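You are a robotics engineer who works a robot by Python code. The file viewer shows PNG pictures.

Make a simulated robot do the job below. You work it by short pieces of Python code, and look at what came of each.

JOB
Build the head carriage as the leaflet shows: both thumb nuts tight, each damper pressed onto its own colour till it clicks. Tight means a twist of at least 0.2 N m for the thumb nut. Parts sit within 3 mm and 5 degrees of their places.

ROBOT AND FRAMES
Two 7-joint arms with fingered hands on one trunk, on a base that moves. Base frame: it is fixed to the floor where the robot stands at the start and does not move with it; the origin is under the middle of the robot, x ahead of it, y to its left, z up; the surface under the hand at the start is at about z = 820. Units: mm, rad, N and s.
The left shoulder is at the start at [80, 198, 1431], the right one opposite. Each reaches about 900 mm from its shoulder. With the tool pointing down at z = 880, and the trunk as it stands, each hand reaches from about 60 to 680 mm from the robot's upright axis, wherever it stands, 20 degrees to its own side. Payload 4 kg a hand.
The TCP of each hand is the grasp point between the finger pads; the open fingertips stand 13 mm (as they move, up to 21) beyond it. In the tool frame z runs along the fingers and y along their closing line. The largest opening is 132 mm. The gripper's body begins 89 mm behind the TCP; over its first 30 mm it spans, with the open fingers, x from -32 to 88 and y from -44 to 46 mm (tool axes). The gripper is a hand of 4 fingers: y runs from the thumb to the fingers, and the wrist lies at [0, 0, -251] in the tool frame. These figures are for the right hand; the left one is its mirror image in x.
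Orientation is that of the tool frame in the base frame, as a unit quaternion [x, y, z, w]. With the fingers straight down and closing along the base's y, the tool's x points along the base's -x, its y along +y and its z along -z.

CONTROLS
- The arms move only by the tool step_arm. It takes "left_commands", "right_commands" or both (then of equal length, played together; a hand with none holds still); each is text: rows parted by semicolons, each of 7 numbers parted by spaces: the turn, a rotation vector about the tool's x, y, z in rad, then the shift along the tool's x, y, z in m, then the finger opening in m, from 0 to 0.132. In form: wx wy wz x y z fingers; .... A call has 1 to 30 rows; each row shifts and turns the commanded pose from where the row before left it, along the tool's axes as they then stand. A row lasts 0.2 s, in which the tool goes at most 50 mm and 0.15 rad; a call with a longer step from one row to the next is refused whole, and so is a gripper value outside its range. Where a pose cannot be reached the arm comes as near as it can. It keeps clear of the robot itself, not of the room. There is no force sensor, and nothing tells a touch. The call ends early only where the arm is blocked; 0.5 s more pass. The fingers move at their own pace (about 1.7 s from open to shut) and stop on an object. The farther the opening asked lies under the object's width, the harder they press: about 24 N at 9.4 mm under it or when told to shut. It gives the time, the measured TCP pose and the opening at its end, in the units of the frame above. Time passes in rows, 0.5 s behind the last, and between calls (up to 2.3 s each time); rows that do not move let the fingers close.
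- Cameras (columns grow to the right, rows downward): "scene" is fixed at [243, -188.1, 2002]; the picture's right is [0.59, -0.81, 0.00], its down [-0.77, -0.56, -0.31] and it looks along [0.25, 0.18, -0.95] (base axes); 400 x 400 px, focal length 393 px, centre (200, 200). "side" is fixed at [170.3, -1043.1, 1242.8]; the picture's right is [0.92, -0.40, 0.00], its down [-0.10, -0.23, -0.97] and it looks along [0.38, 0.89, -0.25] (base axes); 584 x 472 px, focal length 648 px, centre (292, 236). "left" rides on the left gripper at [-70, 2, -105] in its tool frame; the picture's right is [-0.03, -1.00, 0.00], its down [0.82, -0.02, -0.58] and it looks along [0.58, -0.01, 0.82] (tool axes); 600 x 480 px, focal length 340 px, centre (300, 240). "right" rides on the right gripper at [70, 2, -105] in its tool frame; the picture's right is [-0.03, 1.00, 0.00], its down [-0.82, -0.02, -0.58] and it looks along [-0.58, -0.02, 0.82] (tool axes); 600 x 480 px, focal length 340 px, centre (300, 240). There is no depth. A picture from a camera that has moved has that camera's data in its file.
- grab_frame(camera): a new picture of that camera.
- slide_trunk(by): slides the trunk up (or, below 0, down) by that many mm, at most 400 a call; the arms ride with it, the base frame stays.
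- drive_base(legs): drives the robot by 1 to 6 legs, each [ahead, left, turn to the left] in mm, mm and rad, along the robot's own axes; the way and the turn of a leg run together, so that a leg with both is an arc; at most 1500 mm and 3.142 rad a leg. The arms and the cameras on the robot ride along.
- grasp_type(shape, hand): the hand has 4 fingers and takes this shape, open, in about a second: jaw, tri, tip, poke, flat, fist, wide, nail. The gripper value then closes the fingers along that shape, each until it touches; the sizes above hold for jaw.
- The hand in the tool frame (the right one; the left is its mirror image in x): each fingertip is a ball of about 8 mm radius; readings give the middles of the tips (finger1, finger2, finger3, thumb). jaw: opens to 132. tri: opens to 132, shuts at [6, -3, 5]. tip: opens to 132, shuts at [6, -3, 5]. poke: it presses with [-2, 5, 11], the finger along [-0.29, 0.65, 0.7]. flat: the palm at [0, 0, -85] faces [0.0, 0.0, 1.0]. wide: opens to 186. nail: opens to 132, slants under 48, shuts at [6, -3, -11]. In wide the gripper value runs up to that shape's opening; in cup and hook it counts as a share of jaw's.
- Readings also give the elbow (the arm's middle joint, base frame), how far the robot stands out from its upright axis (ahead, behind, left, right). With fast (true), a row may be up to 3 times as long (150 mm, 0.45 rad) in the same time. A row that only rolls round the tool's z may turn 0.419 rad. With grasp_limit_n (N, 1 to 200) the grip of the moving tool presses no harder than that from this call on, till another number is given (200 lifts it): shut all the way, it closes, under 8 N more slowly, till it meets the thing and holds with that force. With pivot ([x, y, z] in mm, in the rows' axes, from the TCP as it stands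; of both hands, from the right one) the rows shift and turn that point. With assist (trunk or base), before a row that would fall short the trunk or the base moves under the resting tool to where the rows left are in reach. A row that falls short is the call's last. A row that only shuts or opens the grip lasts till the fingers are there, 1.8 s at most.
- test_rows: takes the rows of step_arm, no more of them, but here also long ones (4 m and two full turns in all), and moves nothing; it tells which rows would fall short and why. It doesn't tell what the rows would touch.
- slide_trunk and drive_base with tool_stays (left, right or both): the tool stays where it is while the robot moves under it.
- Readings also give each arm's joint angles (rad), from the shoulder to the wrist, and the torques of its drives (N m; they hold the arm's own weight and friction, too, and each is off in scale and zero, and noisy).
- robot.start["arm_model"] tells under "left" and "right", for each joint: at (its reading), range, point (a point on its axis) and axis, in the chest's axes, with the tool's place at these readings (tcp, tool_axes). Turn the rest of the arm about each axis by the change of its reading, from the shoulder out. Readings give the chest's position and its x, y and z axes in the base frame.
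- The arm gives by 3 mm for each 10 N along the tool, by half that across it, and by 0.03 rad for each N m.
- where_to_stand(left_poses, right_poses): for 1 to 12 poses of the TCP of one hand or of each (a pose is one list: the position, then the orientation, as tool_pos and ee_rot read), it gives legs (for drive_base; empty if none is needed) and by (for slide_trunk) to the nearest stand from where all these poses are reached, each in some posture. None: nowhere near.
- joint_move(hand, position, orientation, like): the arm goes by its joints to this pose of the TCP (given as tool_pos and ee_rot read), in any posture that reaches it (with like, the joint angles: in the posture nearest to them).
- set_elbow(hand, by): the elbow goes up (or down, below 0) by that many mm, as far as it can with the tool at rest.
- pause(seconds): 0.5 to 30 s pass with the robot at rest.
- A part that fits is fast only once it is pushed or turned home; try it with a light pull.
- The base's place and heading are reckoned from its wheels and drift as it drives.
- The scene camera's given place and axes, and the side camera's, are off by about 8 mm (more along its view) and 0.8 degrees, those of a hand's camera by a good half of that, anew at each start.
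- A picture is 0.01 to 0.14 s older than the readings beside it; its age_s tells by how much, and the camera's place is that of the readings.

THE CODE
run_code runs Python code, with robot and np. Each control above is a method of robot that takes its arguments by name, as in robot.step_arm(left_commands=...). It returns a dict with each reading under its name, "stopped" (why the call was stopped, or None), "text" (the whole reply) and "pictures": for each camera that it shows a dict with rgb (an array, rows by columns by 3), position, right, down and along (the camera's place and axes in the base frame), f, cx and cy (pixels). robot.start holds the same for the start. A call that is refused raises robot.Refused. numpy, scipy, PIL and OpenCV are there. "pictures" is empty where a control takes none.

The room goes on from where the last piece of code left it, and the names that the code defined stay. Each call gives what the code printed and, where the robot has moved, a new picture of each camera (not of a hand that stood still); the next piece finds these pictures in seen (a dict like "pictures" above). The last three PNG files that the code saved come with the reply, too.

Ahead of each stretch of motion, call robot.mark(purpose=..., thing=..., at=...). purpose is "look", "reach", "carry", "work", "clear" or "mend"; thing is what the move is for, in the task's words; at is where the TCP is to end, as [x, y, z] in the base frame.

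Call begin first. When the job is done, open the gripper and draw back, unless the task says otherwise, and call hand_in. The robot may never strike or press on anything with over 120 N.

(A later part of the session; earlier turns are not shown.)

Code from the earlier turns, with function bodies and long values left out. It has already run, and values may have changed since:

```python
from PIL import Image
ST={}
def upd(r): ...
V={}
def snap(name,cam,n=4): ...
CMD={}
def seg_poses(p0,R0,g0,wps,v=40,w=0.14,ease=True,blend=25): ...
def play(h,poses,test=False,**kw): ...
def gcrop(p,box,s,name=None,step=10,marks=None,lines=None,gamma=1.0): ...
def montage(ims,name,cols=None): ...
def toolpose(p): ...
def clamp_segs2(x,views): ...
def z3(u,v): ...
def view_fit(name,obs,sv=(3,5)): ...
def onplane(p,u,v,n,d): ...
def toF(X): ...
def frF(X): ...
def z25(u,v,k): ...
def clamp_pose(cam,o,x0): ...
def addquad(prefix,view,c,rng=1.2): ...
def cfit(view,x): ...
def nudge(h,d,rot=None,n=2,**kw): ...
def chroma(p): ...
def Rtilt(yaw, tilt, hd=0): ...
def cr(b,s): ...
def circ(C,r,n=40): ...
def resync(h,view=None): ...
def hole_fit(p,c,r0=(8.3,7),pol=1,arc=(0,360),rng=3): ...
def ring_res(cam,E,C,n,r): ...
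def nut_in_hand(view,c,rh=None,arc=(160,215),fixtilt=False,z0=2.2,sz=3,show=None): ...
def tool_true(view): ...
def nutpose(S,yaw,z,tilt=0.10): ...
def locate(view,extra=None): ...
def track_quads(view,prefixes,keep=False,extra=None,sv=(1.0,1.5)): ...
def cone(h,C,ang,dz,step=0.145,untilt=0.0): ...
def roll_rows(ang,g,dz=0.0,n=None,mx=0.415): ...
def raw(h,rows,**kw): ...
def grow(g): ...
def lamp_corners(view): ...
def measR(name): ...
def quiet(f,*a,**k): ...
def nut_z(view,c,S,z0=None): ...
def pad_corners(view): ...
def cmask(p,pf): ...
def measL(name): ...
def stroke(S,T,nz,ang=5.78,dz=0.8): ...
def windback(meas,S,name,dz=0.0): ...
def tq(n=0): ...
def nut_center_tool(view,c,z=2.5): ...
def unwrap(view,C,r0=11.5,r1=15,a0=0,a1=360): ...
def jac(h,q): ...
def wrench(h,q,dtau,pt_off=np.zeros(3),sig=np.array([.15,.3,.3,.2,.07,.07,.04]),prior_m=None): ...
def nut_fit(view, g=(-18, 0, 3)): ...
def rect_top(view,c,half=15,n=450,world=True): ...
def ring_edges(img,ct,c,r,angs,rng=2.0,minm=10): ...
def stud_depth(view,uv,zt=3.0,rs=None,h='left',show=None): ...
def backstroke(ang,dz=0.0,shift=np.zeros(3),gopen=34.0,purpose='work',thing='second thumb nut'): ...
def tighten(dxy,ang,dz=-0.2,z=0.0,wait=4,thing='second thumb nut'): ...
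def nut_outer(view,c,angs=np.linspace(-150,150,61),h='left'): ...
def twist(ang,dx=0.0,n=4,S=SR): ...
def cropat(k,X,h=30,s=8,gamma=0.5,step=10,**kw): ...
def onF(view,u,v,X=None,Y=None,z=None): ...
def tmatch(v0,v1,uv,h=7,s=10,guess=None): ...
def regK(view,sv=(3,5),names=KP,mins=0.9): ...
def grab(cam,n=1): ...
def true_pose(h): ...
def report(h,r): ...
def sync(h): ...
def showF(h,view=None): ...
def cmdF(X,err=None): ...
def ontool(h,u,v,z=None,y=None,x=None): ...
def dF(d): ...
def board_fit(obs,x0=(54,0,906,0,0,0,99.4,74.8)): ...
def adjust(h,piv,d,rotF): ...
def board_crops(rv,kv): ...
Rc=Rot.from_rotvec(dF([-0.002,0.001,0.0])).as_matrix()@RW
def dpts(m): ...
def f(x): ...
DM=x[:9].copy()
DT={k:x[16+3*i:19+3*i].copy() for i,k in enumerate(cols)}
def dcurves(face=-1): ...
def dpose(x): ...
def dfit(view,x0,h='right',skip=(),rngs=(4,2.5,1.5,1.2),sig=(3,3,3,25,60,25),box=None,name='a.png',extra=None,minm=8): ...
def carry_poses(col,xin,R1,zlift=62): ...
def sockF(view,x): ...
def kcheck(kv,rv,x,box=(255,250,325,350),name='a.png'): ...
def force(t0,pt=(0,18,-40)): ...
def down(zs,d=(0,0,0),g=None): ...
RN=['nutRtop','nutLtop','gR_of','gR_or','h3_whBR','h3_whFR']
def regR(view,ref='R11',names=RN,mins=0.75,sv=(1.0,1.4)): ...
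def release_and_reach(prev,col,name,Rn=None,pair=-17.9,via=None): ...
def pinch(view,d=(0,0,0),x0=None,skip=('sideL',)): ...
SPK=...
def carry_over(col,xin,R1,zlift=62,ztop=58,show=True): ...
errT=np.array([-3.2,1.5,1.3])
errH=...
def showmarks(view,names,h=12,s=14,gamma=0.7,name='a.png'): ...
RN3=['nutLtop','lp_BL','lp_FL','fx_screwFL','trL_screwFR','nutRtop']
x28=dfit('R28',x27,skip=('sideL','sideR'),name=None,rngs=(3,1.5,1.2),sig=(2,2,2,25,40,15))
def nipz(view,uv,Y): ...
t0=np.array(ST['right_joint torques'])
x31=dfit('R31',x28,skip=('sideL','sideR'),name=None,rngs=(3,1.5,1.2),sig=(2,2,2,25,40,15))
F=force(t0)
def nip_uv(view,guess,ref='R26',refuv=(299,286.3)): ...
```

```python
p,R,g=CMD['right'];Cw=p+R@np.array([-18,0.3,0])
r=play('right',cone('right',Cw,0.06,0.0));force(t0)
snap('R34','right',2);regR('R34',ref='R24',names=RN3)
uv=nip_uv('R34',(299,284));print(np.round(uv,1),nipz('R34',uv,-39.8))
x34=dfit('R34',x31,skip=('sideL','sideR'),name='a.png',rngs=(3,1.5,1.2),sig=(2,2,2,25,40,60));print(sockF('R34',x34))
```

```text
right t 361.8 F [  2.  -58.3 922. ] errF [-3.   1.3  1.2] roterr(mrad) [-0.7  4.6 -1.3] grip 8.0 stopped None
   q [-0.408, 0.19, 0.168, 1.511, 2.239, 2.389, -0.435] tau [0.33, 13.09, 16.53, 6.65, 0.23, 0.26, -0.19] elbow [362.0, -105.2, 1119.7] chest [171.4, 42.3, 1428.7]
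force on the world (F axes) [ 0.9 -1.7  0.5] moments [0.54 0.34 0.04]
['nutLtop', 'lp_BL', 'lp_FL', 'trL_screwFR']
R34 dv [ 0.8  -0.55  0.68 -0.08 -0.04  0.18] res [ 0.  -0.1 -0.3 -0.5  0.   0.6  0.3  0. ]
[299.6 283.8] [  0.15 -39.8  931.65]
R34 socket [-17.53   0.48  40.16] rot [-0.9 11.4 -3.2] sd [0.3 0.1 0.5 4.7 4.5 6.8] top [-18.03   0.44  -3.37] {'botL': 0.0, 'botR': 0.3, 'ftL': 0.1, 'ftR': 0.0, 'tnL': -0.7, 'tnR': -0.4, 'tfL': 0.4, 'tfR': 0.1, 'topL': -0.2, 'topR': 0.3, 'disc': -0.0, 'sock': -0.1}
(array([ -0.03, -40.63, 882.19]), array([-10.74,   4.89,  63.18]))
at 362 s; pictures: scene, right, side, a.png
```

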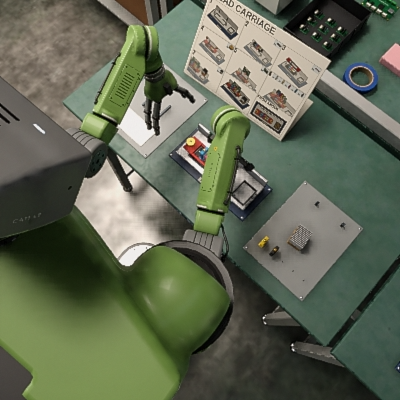

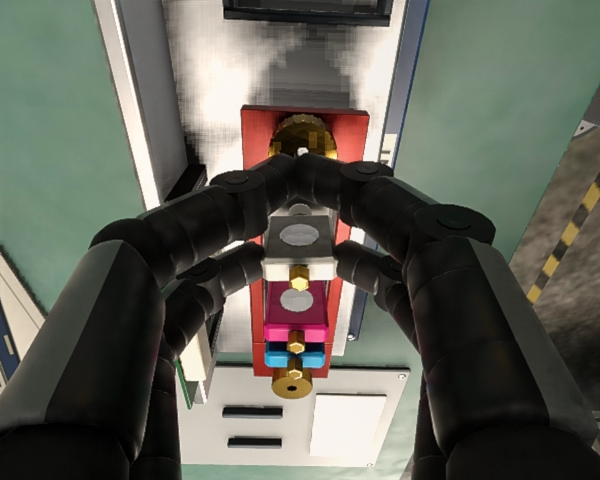

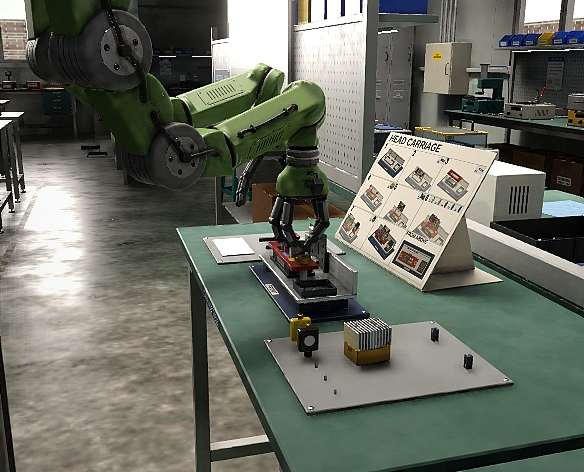

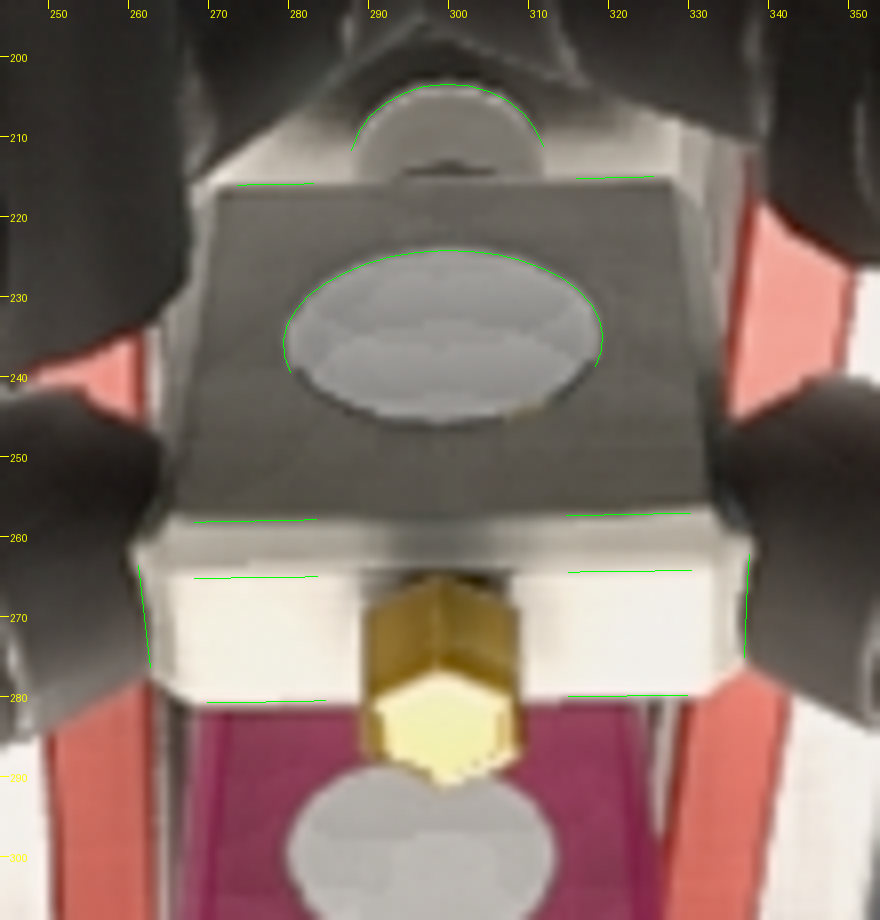

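```python
robot.mark(purpose='mend',thing='white damper',at=[float(x) for x in frF([0.3,-57.8,933])])
p,R,g=CMD['right'];cs=cone('right',Cw,-0.06,0.0);p2,R2,_=cs[-1]
ps=[(cs[0][0]+[0,0,3],cs[0][1],0.0),(p2+[0,0,7],R2,0.0),(p2+[0,0,10.5],R2,0.0),(p2+[0,0,11.5],R2,0.0)]
r=play('right',ps)
robot.mark(purpose='work',thing='white damper',at=[float(x) for x in frF([0.3,-57.8,920.5])])
r=down([2,5,8,10.5,11.3]);tb=np.array(ST['right_joint torques'])
import io,contextlib
REC=[]
def probe(tag):
    with contextlib.redirect_stdout(io.StringIO()):
        snap(tag,'right',2);regR(tag,ref='R24',names=RN3);F=force(tb)
    uv=nip_uv(tag,(299.5,284));z=nipz(tag,uv,-39.8)[2];REC.append((CMD['right'][0][2],z,F[2]))
    print('cmd %.2f nipple z %.2f tcp %.2f F'%(CMD['right'][0][2],z,tool_true(tag)[0][2]),F.round(1),np.round(uv,1),ST['right_joint torques'][1:4])
probe('Q0')
for i in range(7):
    with contextlib.redirect_stdout(io.StringIO()): down([0.8])
    probe('Q%d'%(i+1))
```

```text
right t 363.0 F [  0.7 -57.7 933.7] errF [-3.2  1.9  1.4] roterr(mrad) [0.9 5.9 3.5] grip 8.0 stopped None
   q [-0.408, 0.18, 0.195, 1.527, 2.192, 2.456, -0.426] tau [-0.95, 13.52, 15.55, 5.7, 0.04, 0.19, -0.22] elbow [361.7, -108.2, 1120.0] chest [171.5, 42.4, 1428.6]
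right t 364.3 F [  0.2 -57.9 922. ] errF [-3.7  1.8  1. ] roterr(mrad) [-1.9  6.1  3.5] grip 8.0 stopped None
   q [-0.41, 0.188, 0.168, 1.515, 2.234, 2.396, -0.382] tau [-0.99, 12.71, 15.85, 6.18, 0.17, 0.24, -0.11] elbow [361.8, -107.2, 1117.9] chest [171.6, 42.4, 1428.6]
cmd 920.96 nipple z 932.29 tcp 922.84 F [0. 0. 0.] [299.9 283.8] [12.71, 15.85, 6.18]
cmd 920.16 nipple z 931.58 tcp 921.47 F [-0.5 -0.8  1.6] [299.8 283.7] [13.76, 14.98, 6.36]
cmd 919.36 nipple z 931.66 tcp 921.21 F [-0.3 -0.7 -0.1] [299.8 284. ] [12.71, 14.47, 6.57]
cmd 918.56 nipple z 930.25 tcp 920.83 F [ 0.6  0.6 -3.4] [299.8 284.1] [11.93, 13.85, 5.81]
cmd 917.76 nipple z 930.17 tcp 920.44 F [ 2.2 -0.9 -4.5] [300.2 284.5] [12.2, 13.47, 5.05]
cmd 916.96 nipple z 930.26 tcp 920.45 F [ 0.5 -1.4 -3.6] [300.3 284.5] [11.24, 13.52, 5.48]
cmd 916.16 nipple z 930.14 tcp 920.26 F [ 0.2 -1.2 -6.4] [300.1 285. ] [10.06, 11.33, 5.37]
cmd 915.36 nipple z 930.02 tcp 919.98 F [ 2.2  0.8 -6.9] [300.4 285. ] [10.94, 13.23, 5.28]
at 370 s; pictures: scene, right, side
```

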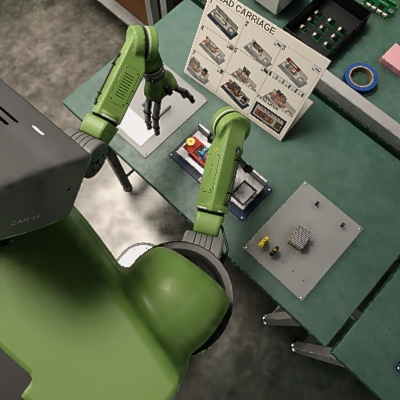

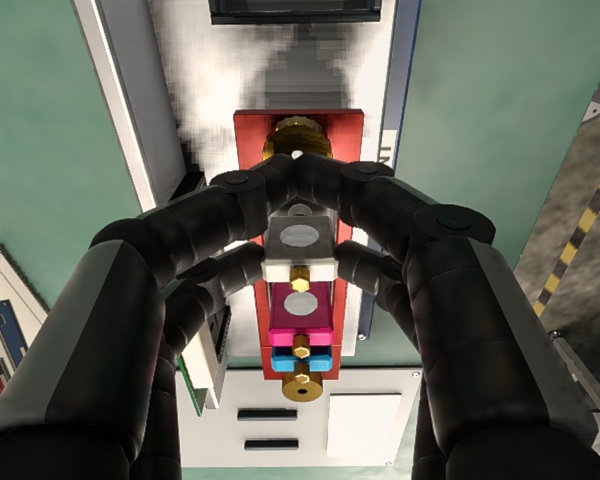

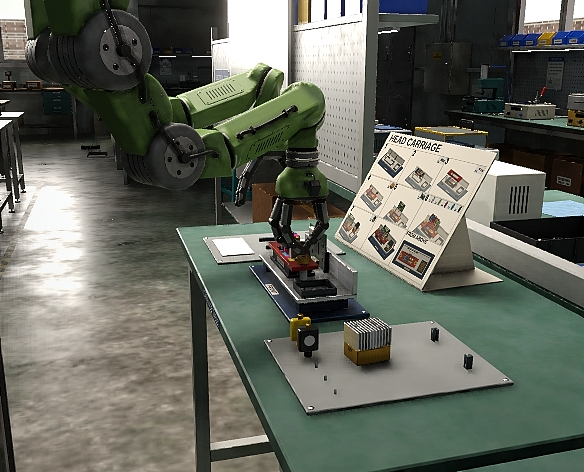

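```python
z=CMD['right'][0][2]
r=down([2.5,4.5,5.4]);force(tb)
r=down([-4,-7.5,-9.7,-10.6]);force(tb)
r=upd(robot.pause(seconds=0.6));report('right',r)
probe('Q8')
x35=dfit('Q8',x31,skip=('sideL','sideR'),name=None,rngs=(3,1.5,1.2),sig=(2,2,2,25,40,60));print(sockF('Q8',x35))
```

```text
right t 372.4 F [  0.5 -58.4 919.6] errF [-3.4  1.3  9.6] roterr(mrad) [ 9.  -0.3  4.8] grip 8.0 stopped None
   q [-0.403, 0.192, 0.155, 1.511, 2.271, 2.356, -0.36] tau [-0.52, 7.18, 7.6, 2.96, -0.03, -0.25, -0.1] elbow [360.4, -106.0, 1118.2] chest [168.7, 42.0, 1429.2]
force on the world (F axes) [  1.6   0.  -15.9] moments [ 0.3  -0.1   0.02]
right t 373.5 F [  0.6 -58.7 921.2] errF [-3.3  1.   0.6] roterr(mrad) [-0.8  1.8  3.5] grip 7.8 stopped None
   q [-0.41, 0.183, 0.168, 1.518, 2.243, 2.382, -0.374] tau [-0.37, 13.17, 17.04, 7.69, -0.18, 0.29, -0.13] elbow [359.4, -108.2, 1119.8] chest [172.3, 43.5, 1428.7]
force on the world (F axes) [-1.8 -2.9  5.6] moments [ 0.05 -0.14 -0.  ]
right t 374.2 F [  0.7 -58.7 921.3] errF [-3.2  1.   0.7] roterr(mrad) [-0.8  1.8  3.5] grip 7.8 stopped None
   q [-0.41, 0.183, 0.168, 1.518, 2.241, 2.382, -0.372] tau [-0.29, 14.68, 17.6, 7.28, 0.02, -0.06, -0.19] elbow [359.0, -107.3, 1119.3] chest [172.4, 43.4, 1428.8]
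cmd 920.56 nipple z 930.11 tcp 921.24 F [ 1.5 -0.9  3.4] [299.7 283.4] [14.68, 17.6, 7.28]
Q8 socket [-17.61   0.4   40.14] rot [ 1.   6.5 -0.4] sd [0.3 0.1 0.5 4.1 4.6 7.8] top [-17.9    0.44  -3.38] {'botL': -0.0, 'botR': 0.7, 'ftL': 0.1, 'ftR': 0.1, 'tnL': -1.0, 'tnR': -0.4, 'tfL': 0.3, 'tfR': 0.4, 'topL': -0.3, 'topR': 0.6, 'disc': -0.0, 'sock': -0.0}
(array([  0.1 , -40.89, 881.03]), array([-10.26,   0.16,   4.71]))
at 374 s; pictures: scene, side
```

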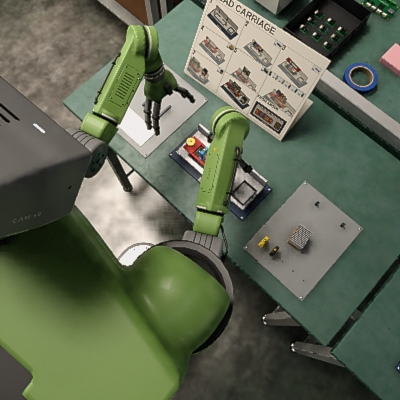

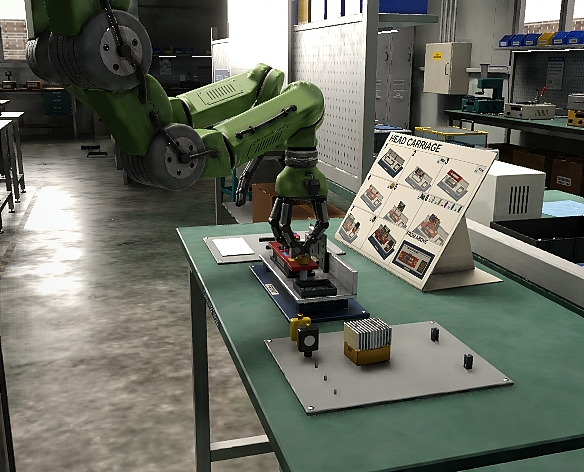

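```python
def let_go(thing,dz=-2.0,g=38.0):
    p,R,_=CMD['right'];robot.mark(purpose='clear',thing=thing,at=[float(x) for x in p+dF(errH)+[0,0,15]])
    p1=p+[0,0,dz]
    return play('right',[(p1,R,0.0),(p1,R,g)])
r=let_go('white damper')
errH=np.array([-3.4,1.6,1.2])
p,R,g=CMD['right']
tt=frF([0.2,19.2,938.0]);tg=tt-dF(errH)
ps=seg_poses(p,R,g,[(p+[0,0,19],R,38.0,12),(tg,Rc,36.0,22)],22,0.14)
robot.mark(purpose='reach',thing='magenta damper',at=[float(x) for x in frF([0.2,19.2,923.5])])
for q in ps: print((toF(q[0])+errH).round(1))
r=play('right',ps)
snap('R35','right');showF('right');snap('K23','left');print(ST['right_fingertips'])
Image.fromarray(V['R35']['rgb']).resize((1200,960),Image.BICUBIC).save('a.png')
xm=dfit('R35',[19.2,0,58,0,0,0],skip=('sock',),name='b.png')
gcrop(V['K23'],(230,250,380,380),7,'c.png',gamma=0.8)
```

```text
right t 375.5 F [  0.8 -58.5 920.6] errF [-3.1  1.1  2. ] roterr(mrad) [-0.8  1.8  0.7] grip 39.1 stopped None
   q [-0.408, 0.183, 0.166, 1.518, 2.246, 2.377, -0.37] tau [-0.19, 13.43, 16.6, 6.92, 0.05, 0.27, -0.15] elbow [359.5, -107.4, 1114.8] chest [172.2, 43.2, 1428.8]
[  0.5 -58.1 923.5]
[  0.5 -56.7 932.9]
[  0.5 -46.1 938.1]
[  0.4 -26.7 938.5]
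[  0.3  -6.3 938.3]
[  0.2  12.4 938.1]
[  0.2  19.2 938. ]
right t 377.4 F [ -0.6  19.1 938. ] errF [-4.2  1.5  1.2] roterr(mrad) [-0.8  1.8  0.7] grip 34.7 stopped None
   q [-0.555, 0.333, 0.145, 1.386, 2.25, 2.372, -0.22] tau [-0.33, 15.45, 16.24, 6.95, 0.12, 0.11, -0.2] elbow [387.6, -70.2, 1134.6] chest [172.1, 43.6, 1428.8]
right TCP F [ -1.3  20.  937.1] errF [-4.9  2.4  0.3] rot vs RW (F axes, mrad) [-2.8  2.2  2.4]
[[18.4, 25.8, 4.8], [-17.8, 25.2, 6.4], [-17.9, -25.7, 4.4], [18.3, -25.9, 5.8]]
R35 socket [21.15  0.22 50.25] rot [-48.   -9.3  -5.4] sd [0.2 0.3 0.8 8.  4.7 7.4] top [21.55 -1.88  6.77] {'botL': -0.1, 'botR': -0.4, 'sideL': 0.1, 'sideR': -0.4, 'ftL': -1.1, 'ftR': -1.3, 'tnL': 0.5, 'tnR': 0.0, 'tfL': 0.6, 'tfR': 0.0, 'topL': -2.2, 'topR': 0.1, 'disc': -0.6}
at 377 s; pictures: scene, right, side, a.png, b.png, c.png
```

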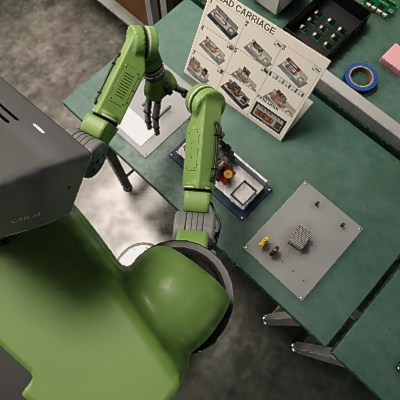

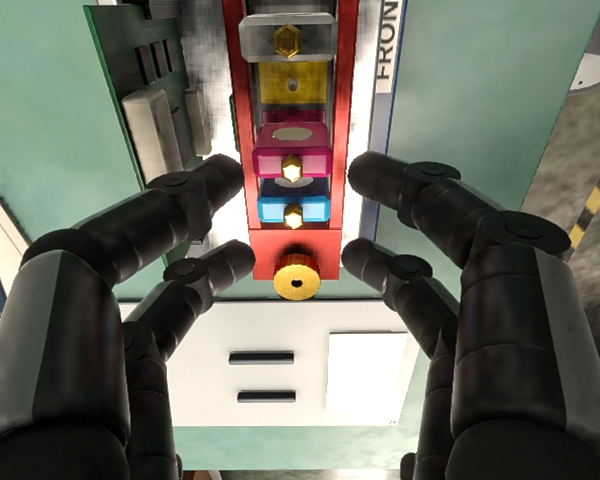

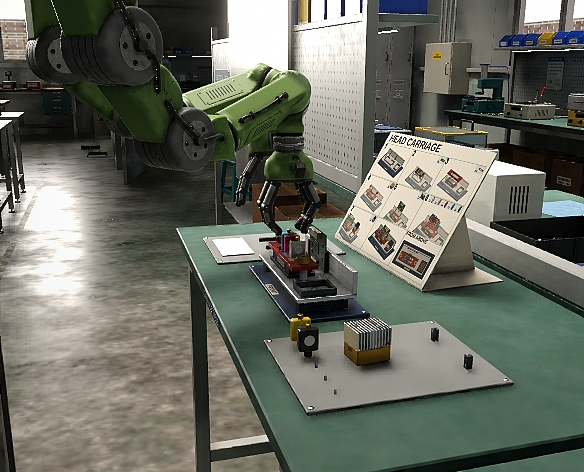

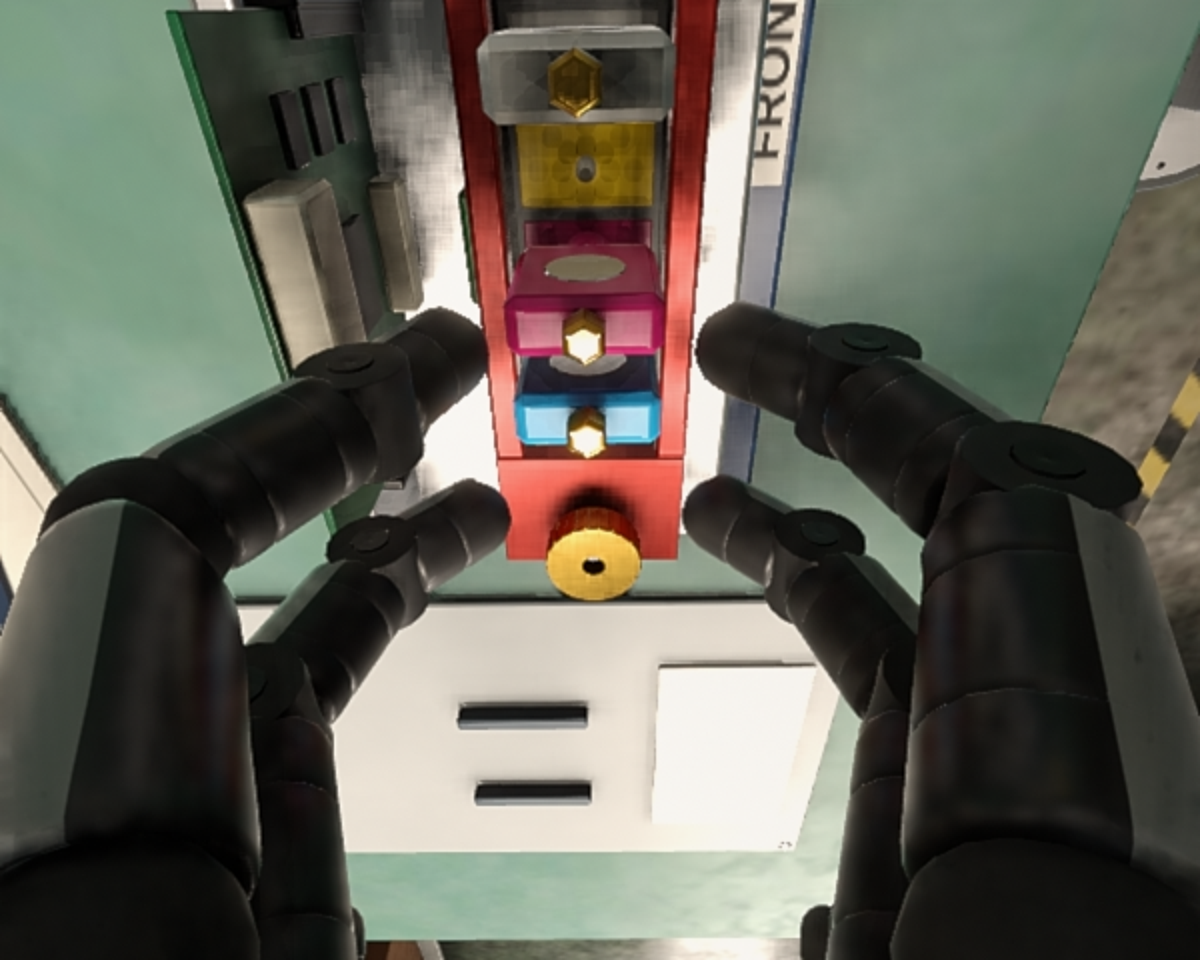

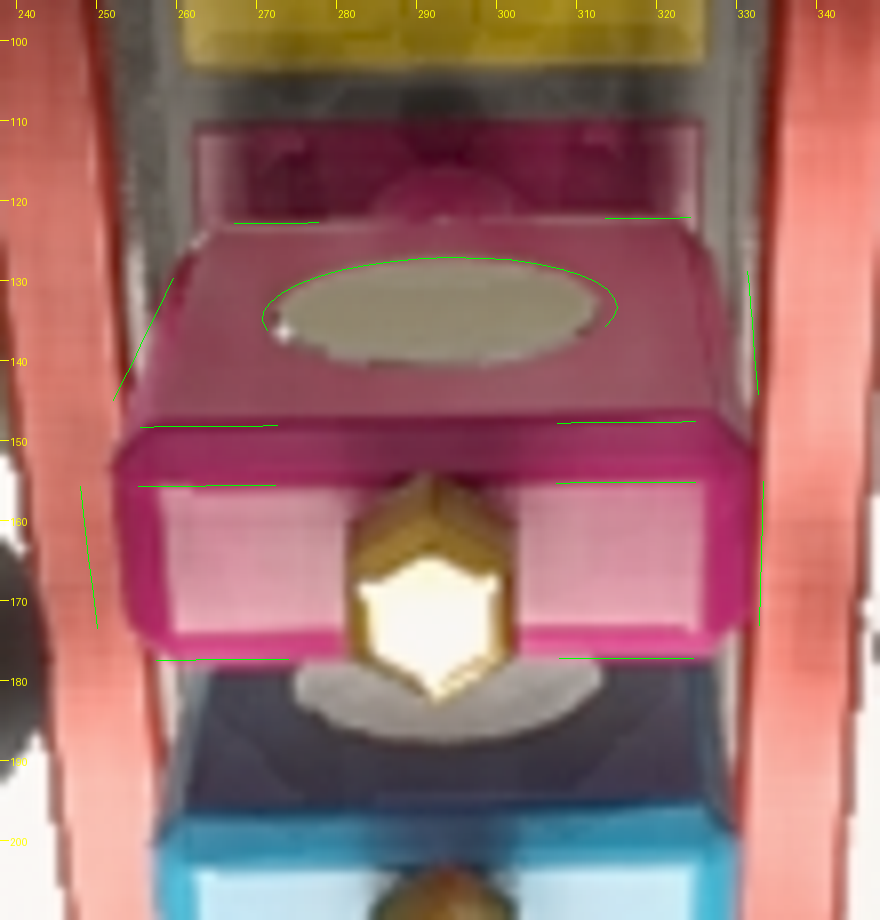

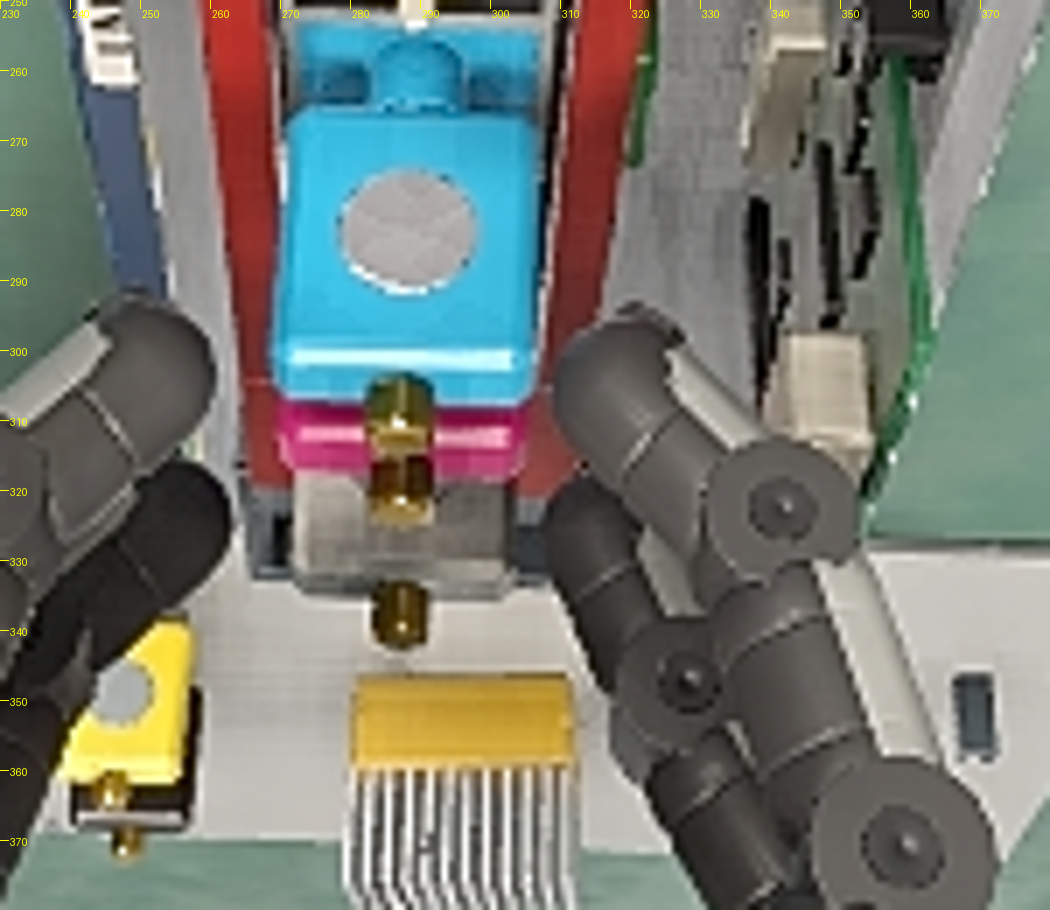

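```python
o=track_quads('R35',[],extra=dict(nutLtop=(296.9,283.0),trL_screwFL=(392.6,423.0)),sv=(1.0,1.4))
for n,uv,Y in(('wh',(287.5,41.5),-39.8),('mg',(291.8,172.6),0),('cy',(293.2,218.0),19.85)): print(n,ontool('right',*uv,7.3).round(2),onF('R35',*uv,z=930.3).round(2))
showF('right','R35')
```

```text
R35 dv [0.01 0.15 0.53 0.54 0.08 0.08] res [-0.  -0.   0.1  0.1]
wh [59.13 -1.27  7.3 ] [  0.08 -38.92 930.3 ]
mg [19.1 -1.5  7.3] [  0.2    1.14 930.3 ]
cy [ 0.41 -1.64  7.3 ] [  0.29  19.82 930.3 ]
right TCP F [ -1.33  20.21 937.67] errF [-4.93  2.61  0.87] rot vs RW (F axes, mrad) [-2.2  2.3  2.5]
at 377 s; pictures: none, as the robot has not moved
```

```python
import inspect
print(CMD['right'][0],toF(CMD['right'][0]),CMD['right'][2], errH, errT)
print(DT,SPK,DM)
snap('Ra','right');snap('Ka','left');snap('Sa','scene');snap('Da','side')
Image.fromarray(V['Ra']['rgb']).resize((1200,960),Image.BICUBIC).save('a.png')
Image.fromarray(V['Ka']['rgb']).resize((1200,960),Image.BICUBIC).save('b.png')
montage([Image.fromarray(V['Sa']['rgb']).resize((800,800),Image.BICUBIC),Image.fromarray(V['Da']['rgb']).resize((876,708),Image.BICUBIC)],'c.png')
print(sorted(V.keys()))
```

```text
[648.65  86.53 936.8 ] [  3.6  17.6 936.8] 36.0 [-3.4  1.6  1.2] [-3.2  1.5  1.3]
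{'ye': array([ -70.32, -289.62,    0.01]), 'bk': array([ -70.4 , -329.29,    0.01]), 'wh': array([ -70.6 , -369.54,    0.  ]), 'cy': array([ -70.77, -409.52,    0.  ]), 'mg': array([ -70.86, -449.54,   -0.  ])} {'bk': array([  0.3 ,  39.72, 887.6 ]), 'cy': array([  0.27,  19.85, 887.6 ]), 'mg': array([  0.24,  -0.03, 887.6 ]), 'ye': array([  0.18, -19.92, 887.6 ]), 'wh': array([  0.1, -39.8, 887.6])} [14.82  5.93  1.93  8.95 43.53 50.28 27.08  8.33  6.1 ]
['D0', 'D1', 'D2', 'D3', 'D4', 'D5', 'Da', 'K0', 'K1', 'K10', 'K11', 'K12', 'K13', 'K14', 'K15', 'K16', 'K17', 'K18', 'K19', 'K2', 'K20', 'K21', 'K22', 'K23', 'K3', 'K4', 'K5', 'K6', 'K7', 'K8', 'K9', 'Ka', 'L0', 'L1', 'L10', 'L11', 'L12', 'L13', 'L14', 'L15', 'L16', 'L17', 'L18', 'L19', 'L2', 'L20', 'L21', 'L22', 'L23', 'L24', 'L25', 'L26', 'L27', 'L28', 'L29', 'L3', 'L30', 'L31', 'L32', 'L33', 'L34', 'L35', 'L36', 'L37', 'L38', 'L39', 'L4', 'L40', 'L41', 'L42', 'L5', 'L6', 'L7', 'L8', 'L9', 'M0', 'M1', 'M10', 'M11', 'M12', 'M13', 'M2', 'M3', 'M4', 'M5', 'M6', 'M7', 'M8', 'M9', 'NL0', 'NL1', 'NL2', 'NL3', 'NL4', 'NR0', 'NR1', 'NR2', 'NR3', 'NR4', 'NR5', 'P0', 'P1', 'Q0', 'Q1', 'Q2', 'Q3', 'Q4', 'Q5', 'Q6', 'Q7', 'Q8', 'R0', 'R1', 'R10', 'R11', 'R12', 'R13', 'R14', 'R15', 'R16', 'R17', 'R18', 'R19', 'R2', 'R20', 'R21', 'R22', 'R23', 'R24', 'R25', 'R26', 'R27', 'R28', 'R29', 'R3', 'R30', 'R31', 'R32', 'R33', 'R34', 'R35', 'R4', 'R5', 'R6', 'R7', 'R8', 'R9', 'Ra', 'S0', 'S1', 'SC_a', 'SC_c', 'SD_a', 'SD_b', 'SD_c', 'SD_d', 'SD_e', 'SD_f', 'SD_g', 'SD_h', 'Sa']
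at 377 s; pictures: a.png, b.png, c.png
```

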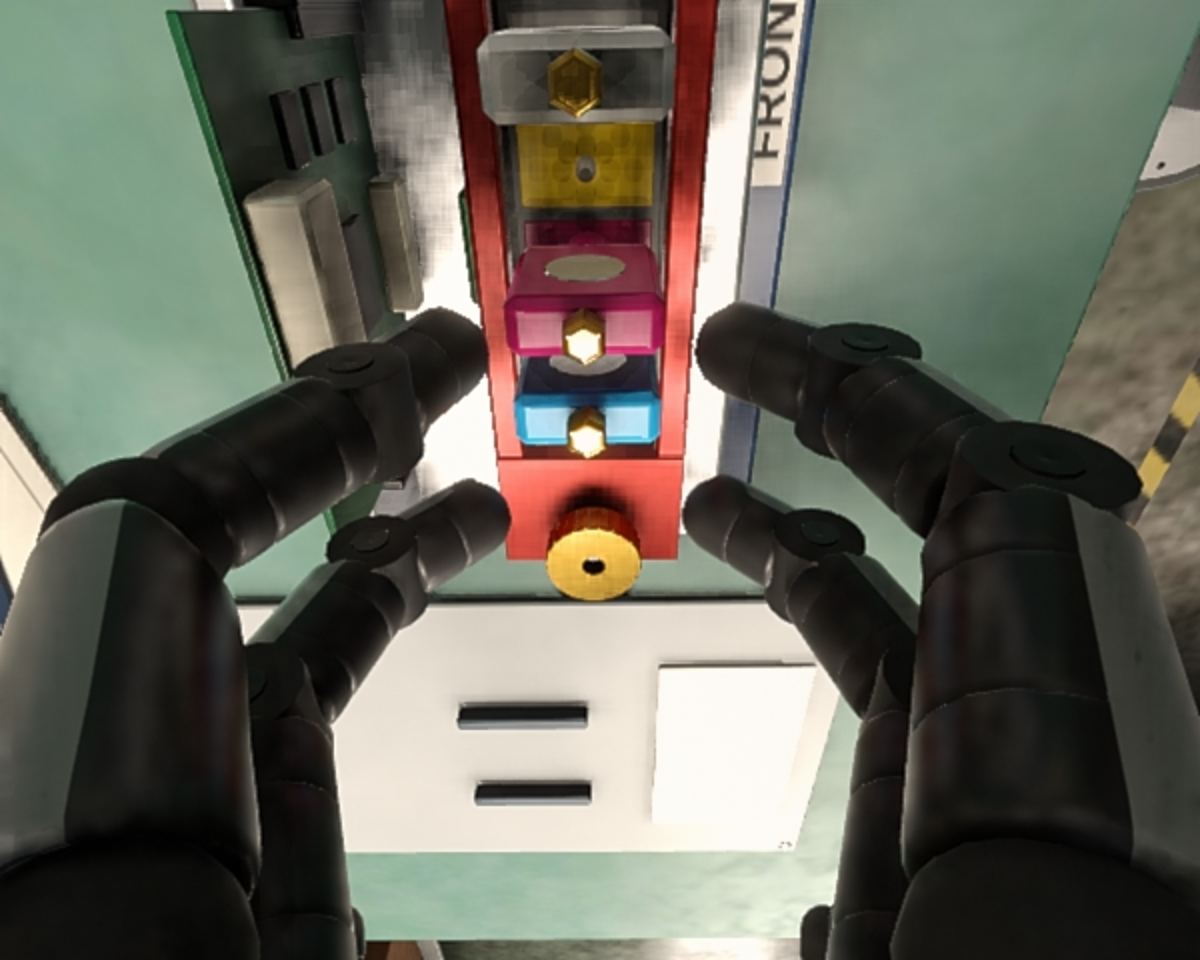

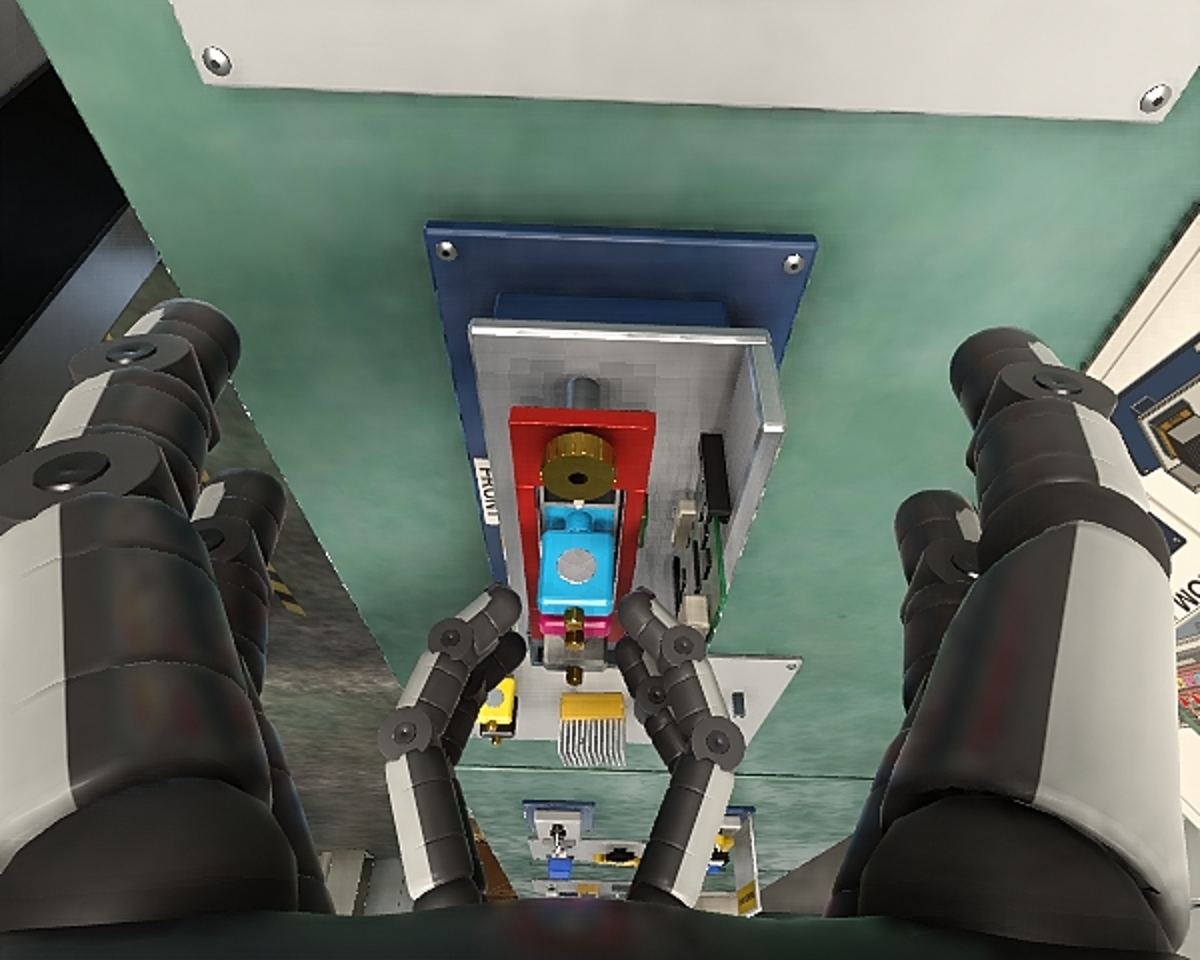

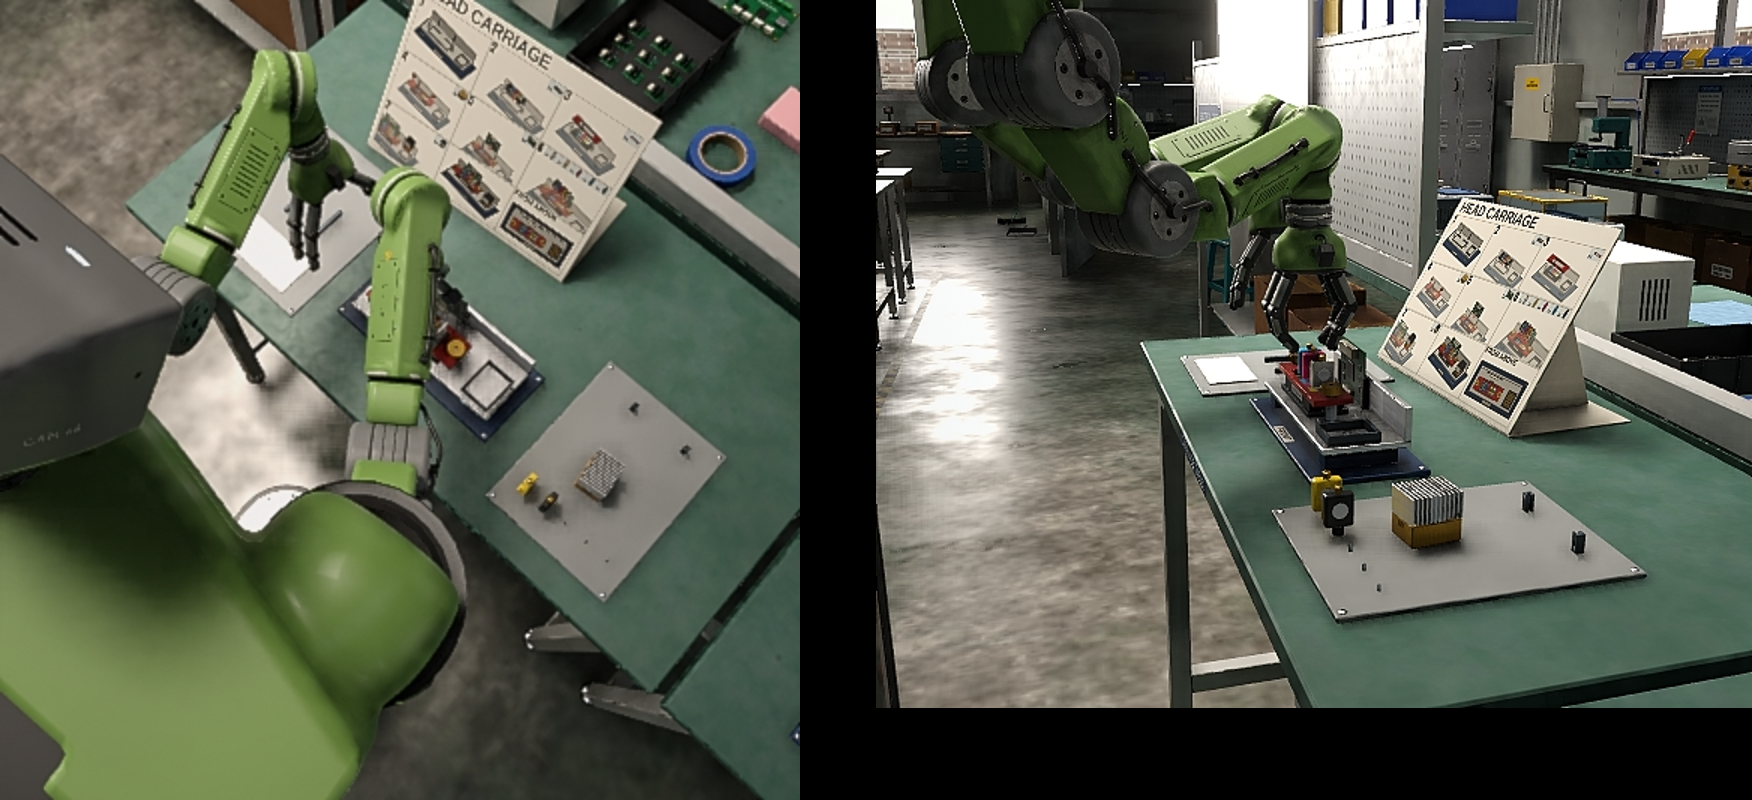

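```python
p,R,g=CMD['right']
tg=p+dF([1.5,0,-14.2])
robot.mark(purpose='reach',thing='magenta damper',at=[float(x) for x in tg+dF([-4.6,2.2,0.9])])
play('right',[(p+dF([1.0,0,-3]),R,35.5),(p+dF([1.5,0,-8]),R,35.0),(p+dF([1.5,0,-12.5]),R,35.0),(tg,R,35.0)])
snap('R36','right');snap('K24','left')
regR('R36',ref='R24',names=RN3);showF('right','R36');print(ST['right_fingertips'])
tb=np.array(ST['right_joint torques'])
gcrop(V['R36'],(150,60,450,300),4,'a.png',gamma=0.8)
gcrop(V['K24'],(220,230,380,380),6,'b.png',gamma=0.8)
```

```text
right t 378.7 F [  0.   18.4 924.8] errF [-5.1  0.8  2.2] roterr(mrad) [2.  1.6 3.5] grip 35.0 stopped None
   q [-0.552, 0.346, 0.112, 1.363, 2.302, 2.295, -0.171] tau [-0.76, 15.4, 16.81, 7.92, 0.09, -0.02, -0.2] elbow [388.3, -73.4, 1137.6] chest [172.1, 43.6, 1428.8]
[]
Traceback (most recent call last):
  File "code149", line 13, in regR
    print(list(o));V[view]['dv']=view_fit(view,o,sv=sv);return o
                                 ~~~~~~~~^^^^^^^^^^^^^^
  File "code35", line 8, in view_fit
    s=least_squares(lambda d:np.r_[((proj(cor(V[name],dv=d),X)-U)/0.5).ravel(),d[:3]/sv[0],d[3:]/sv[1]],np.zeros(6),loss='soft_l1')
  File "code35", line 8, in <lambda>
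    s=least_squares(lambda d:np.r_[((proj(cor(V[name],dv=d),X)-U)/0.5).ravel(),d[:3]/sv[0],d[3:]/sv[1]],np.zeros(6),loss='soft_l1')
                                     ~~~~^^^^^^^^^^^^^^^^^^^^^
  File "code2", line 9, in proj
    X=np.asarray(X,float)-np.array(p['position'])
      ~~~~~~~~~~~~~~~~~~~^~~~~~~~~~~~~~~~~~~~~~~~
ValueError: operands could not be broadcast together with shapes (0,) (3,)
at 379 s; pictures: scene, right, side
```

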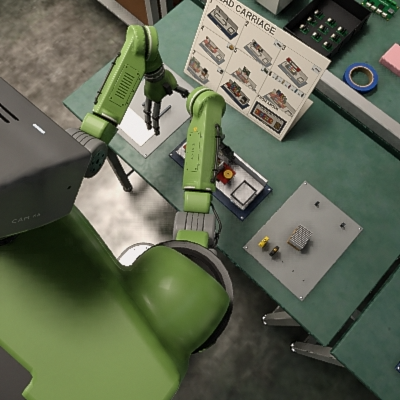

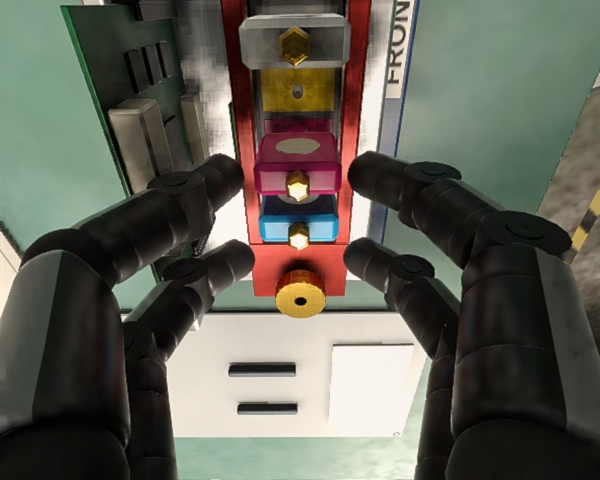

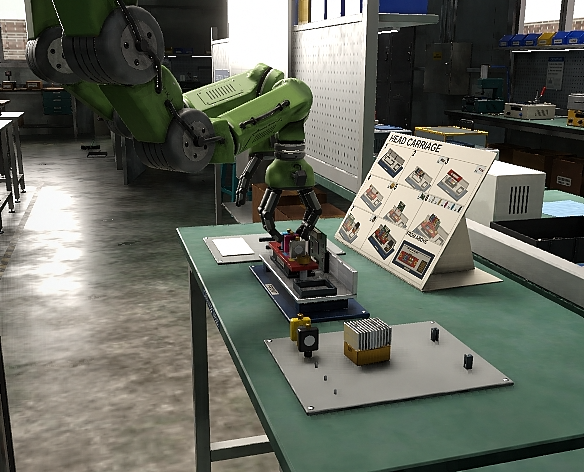

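```python
print(RN,RN3)
try:
    regR('R36')
except Exception as e: print('fail',e)
showF('right','R36');print(ST['right_fingertips'])
tb=np.array(ST['right_joint torques'])
gcrop(V['R36'],(150,60,450,300),4,'a.png',gamma=0.8)
gcrop(V['K24'],(220,230,380,380),6,'b.png',gamma=0.8)
print([ (k,toF(toolpose(V[k])[0]).round(1)) for k in ['R33','R34','R35','Ra','R36']])
```

```text
['nutRtop', 'nutLtop', 'gR_of', 'gR_or', 'h3_whBR', 'h3_whFR'] ['nutLtop', 'lp_BL', 'lp_FL', 'fx_screwFL', 'trL_screwFR', 'nutRtop']
['nutLtop']
R36 dv [ 0.69  0.42  0.52  0.21 -0.16 -0.13] res [-0.1  0.1]
right TCP F [  0.75  19.49 924.02] errF [-4.35  1.89  1.42] rot vs RW (F axes, mrad) [-1.5  0.9  3.4]
[[18.4, 25.8, 4.8], [-17.3, 25.9, 6.3], [-17.9, -25.7, 4.4], [18.3, -25.9, 5.8]]
[('R33', array([  0.8, -57.4, 921.3])), ('R34', array([  0.8, -57.7, 921.7])), ('R35', array([ -1.3,  20. , 937.1])), ('Ra', array([ -1.3,  20. , 937.1])), ('R36', array([  0.1,  19. , 923.5]))]
at 379 s; pictures: a.png, b.png
```

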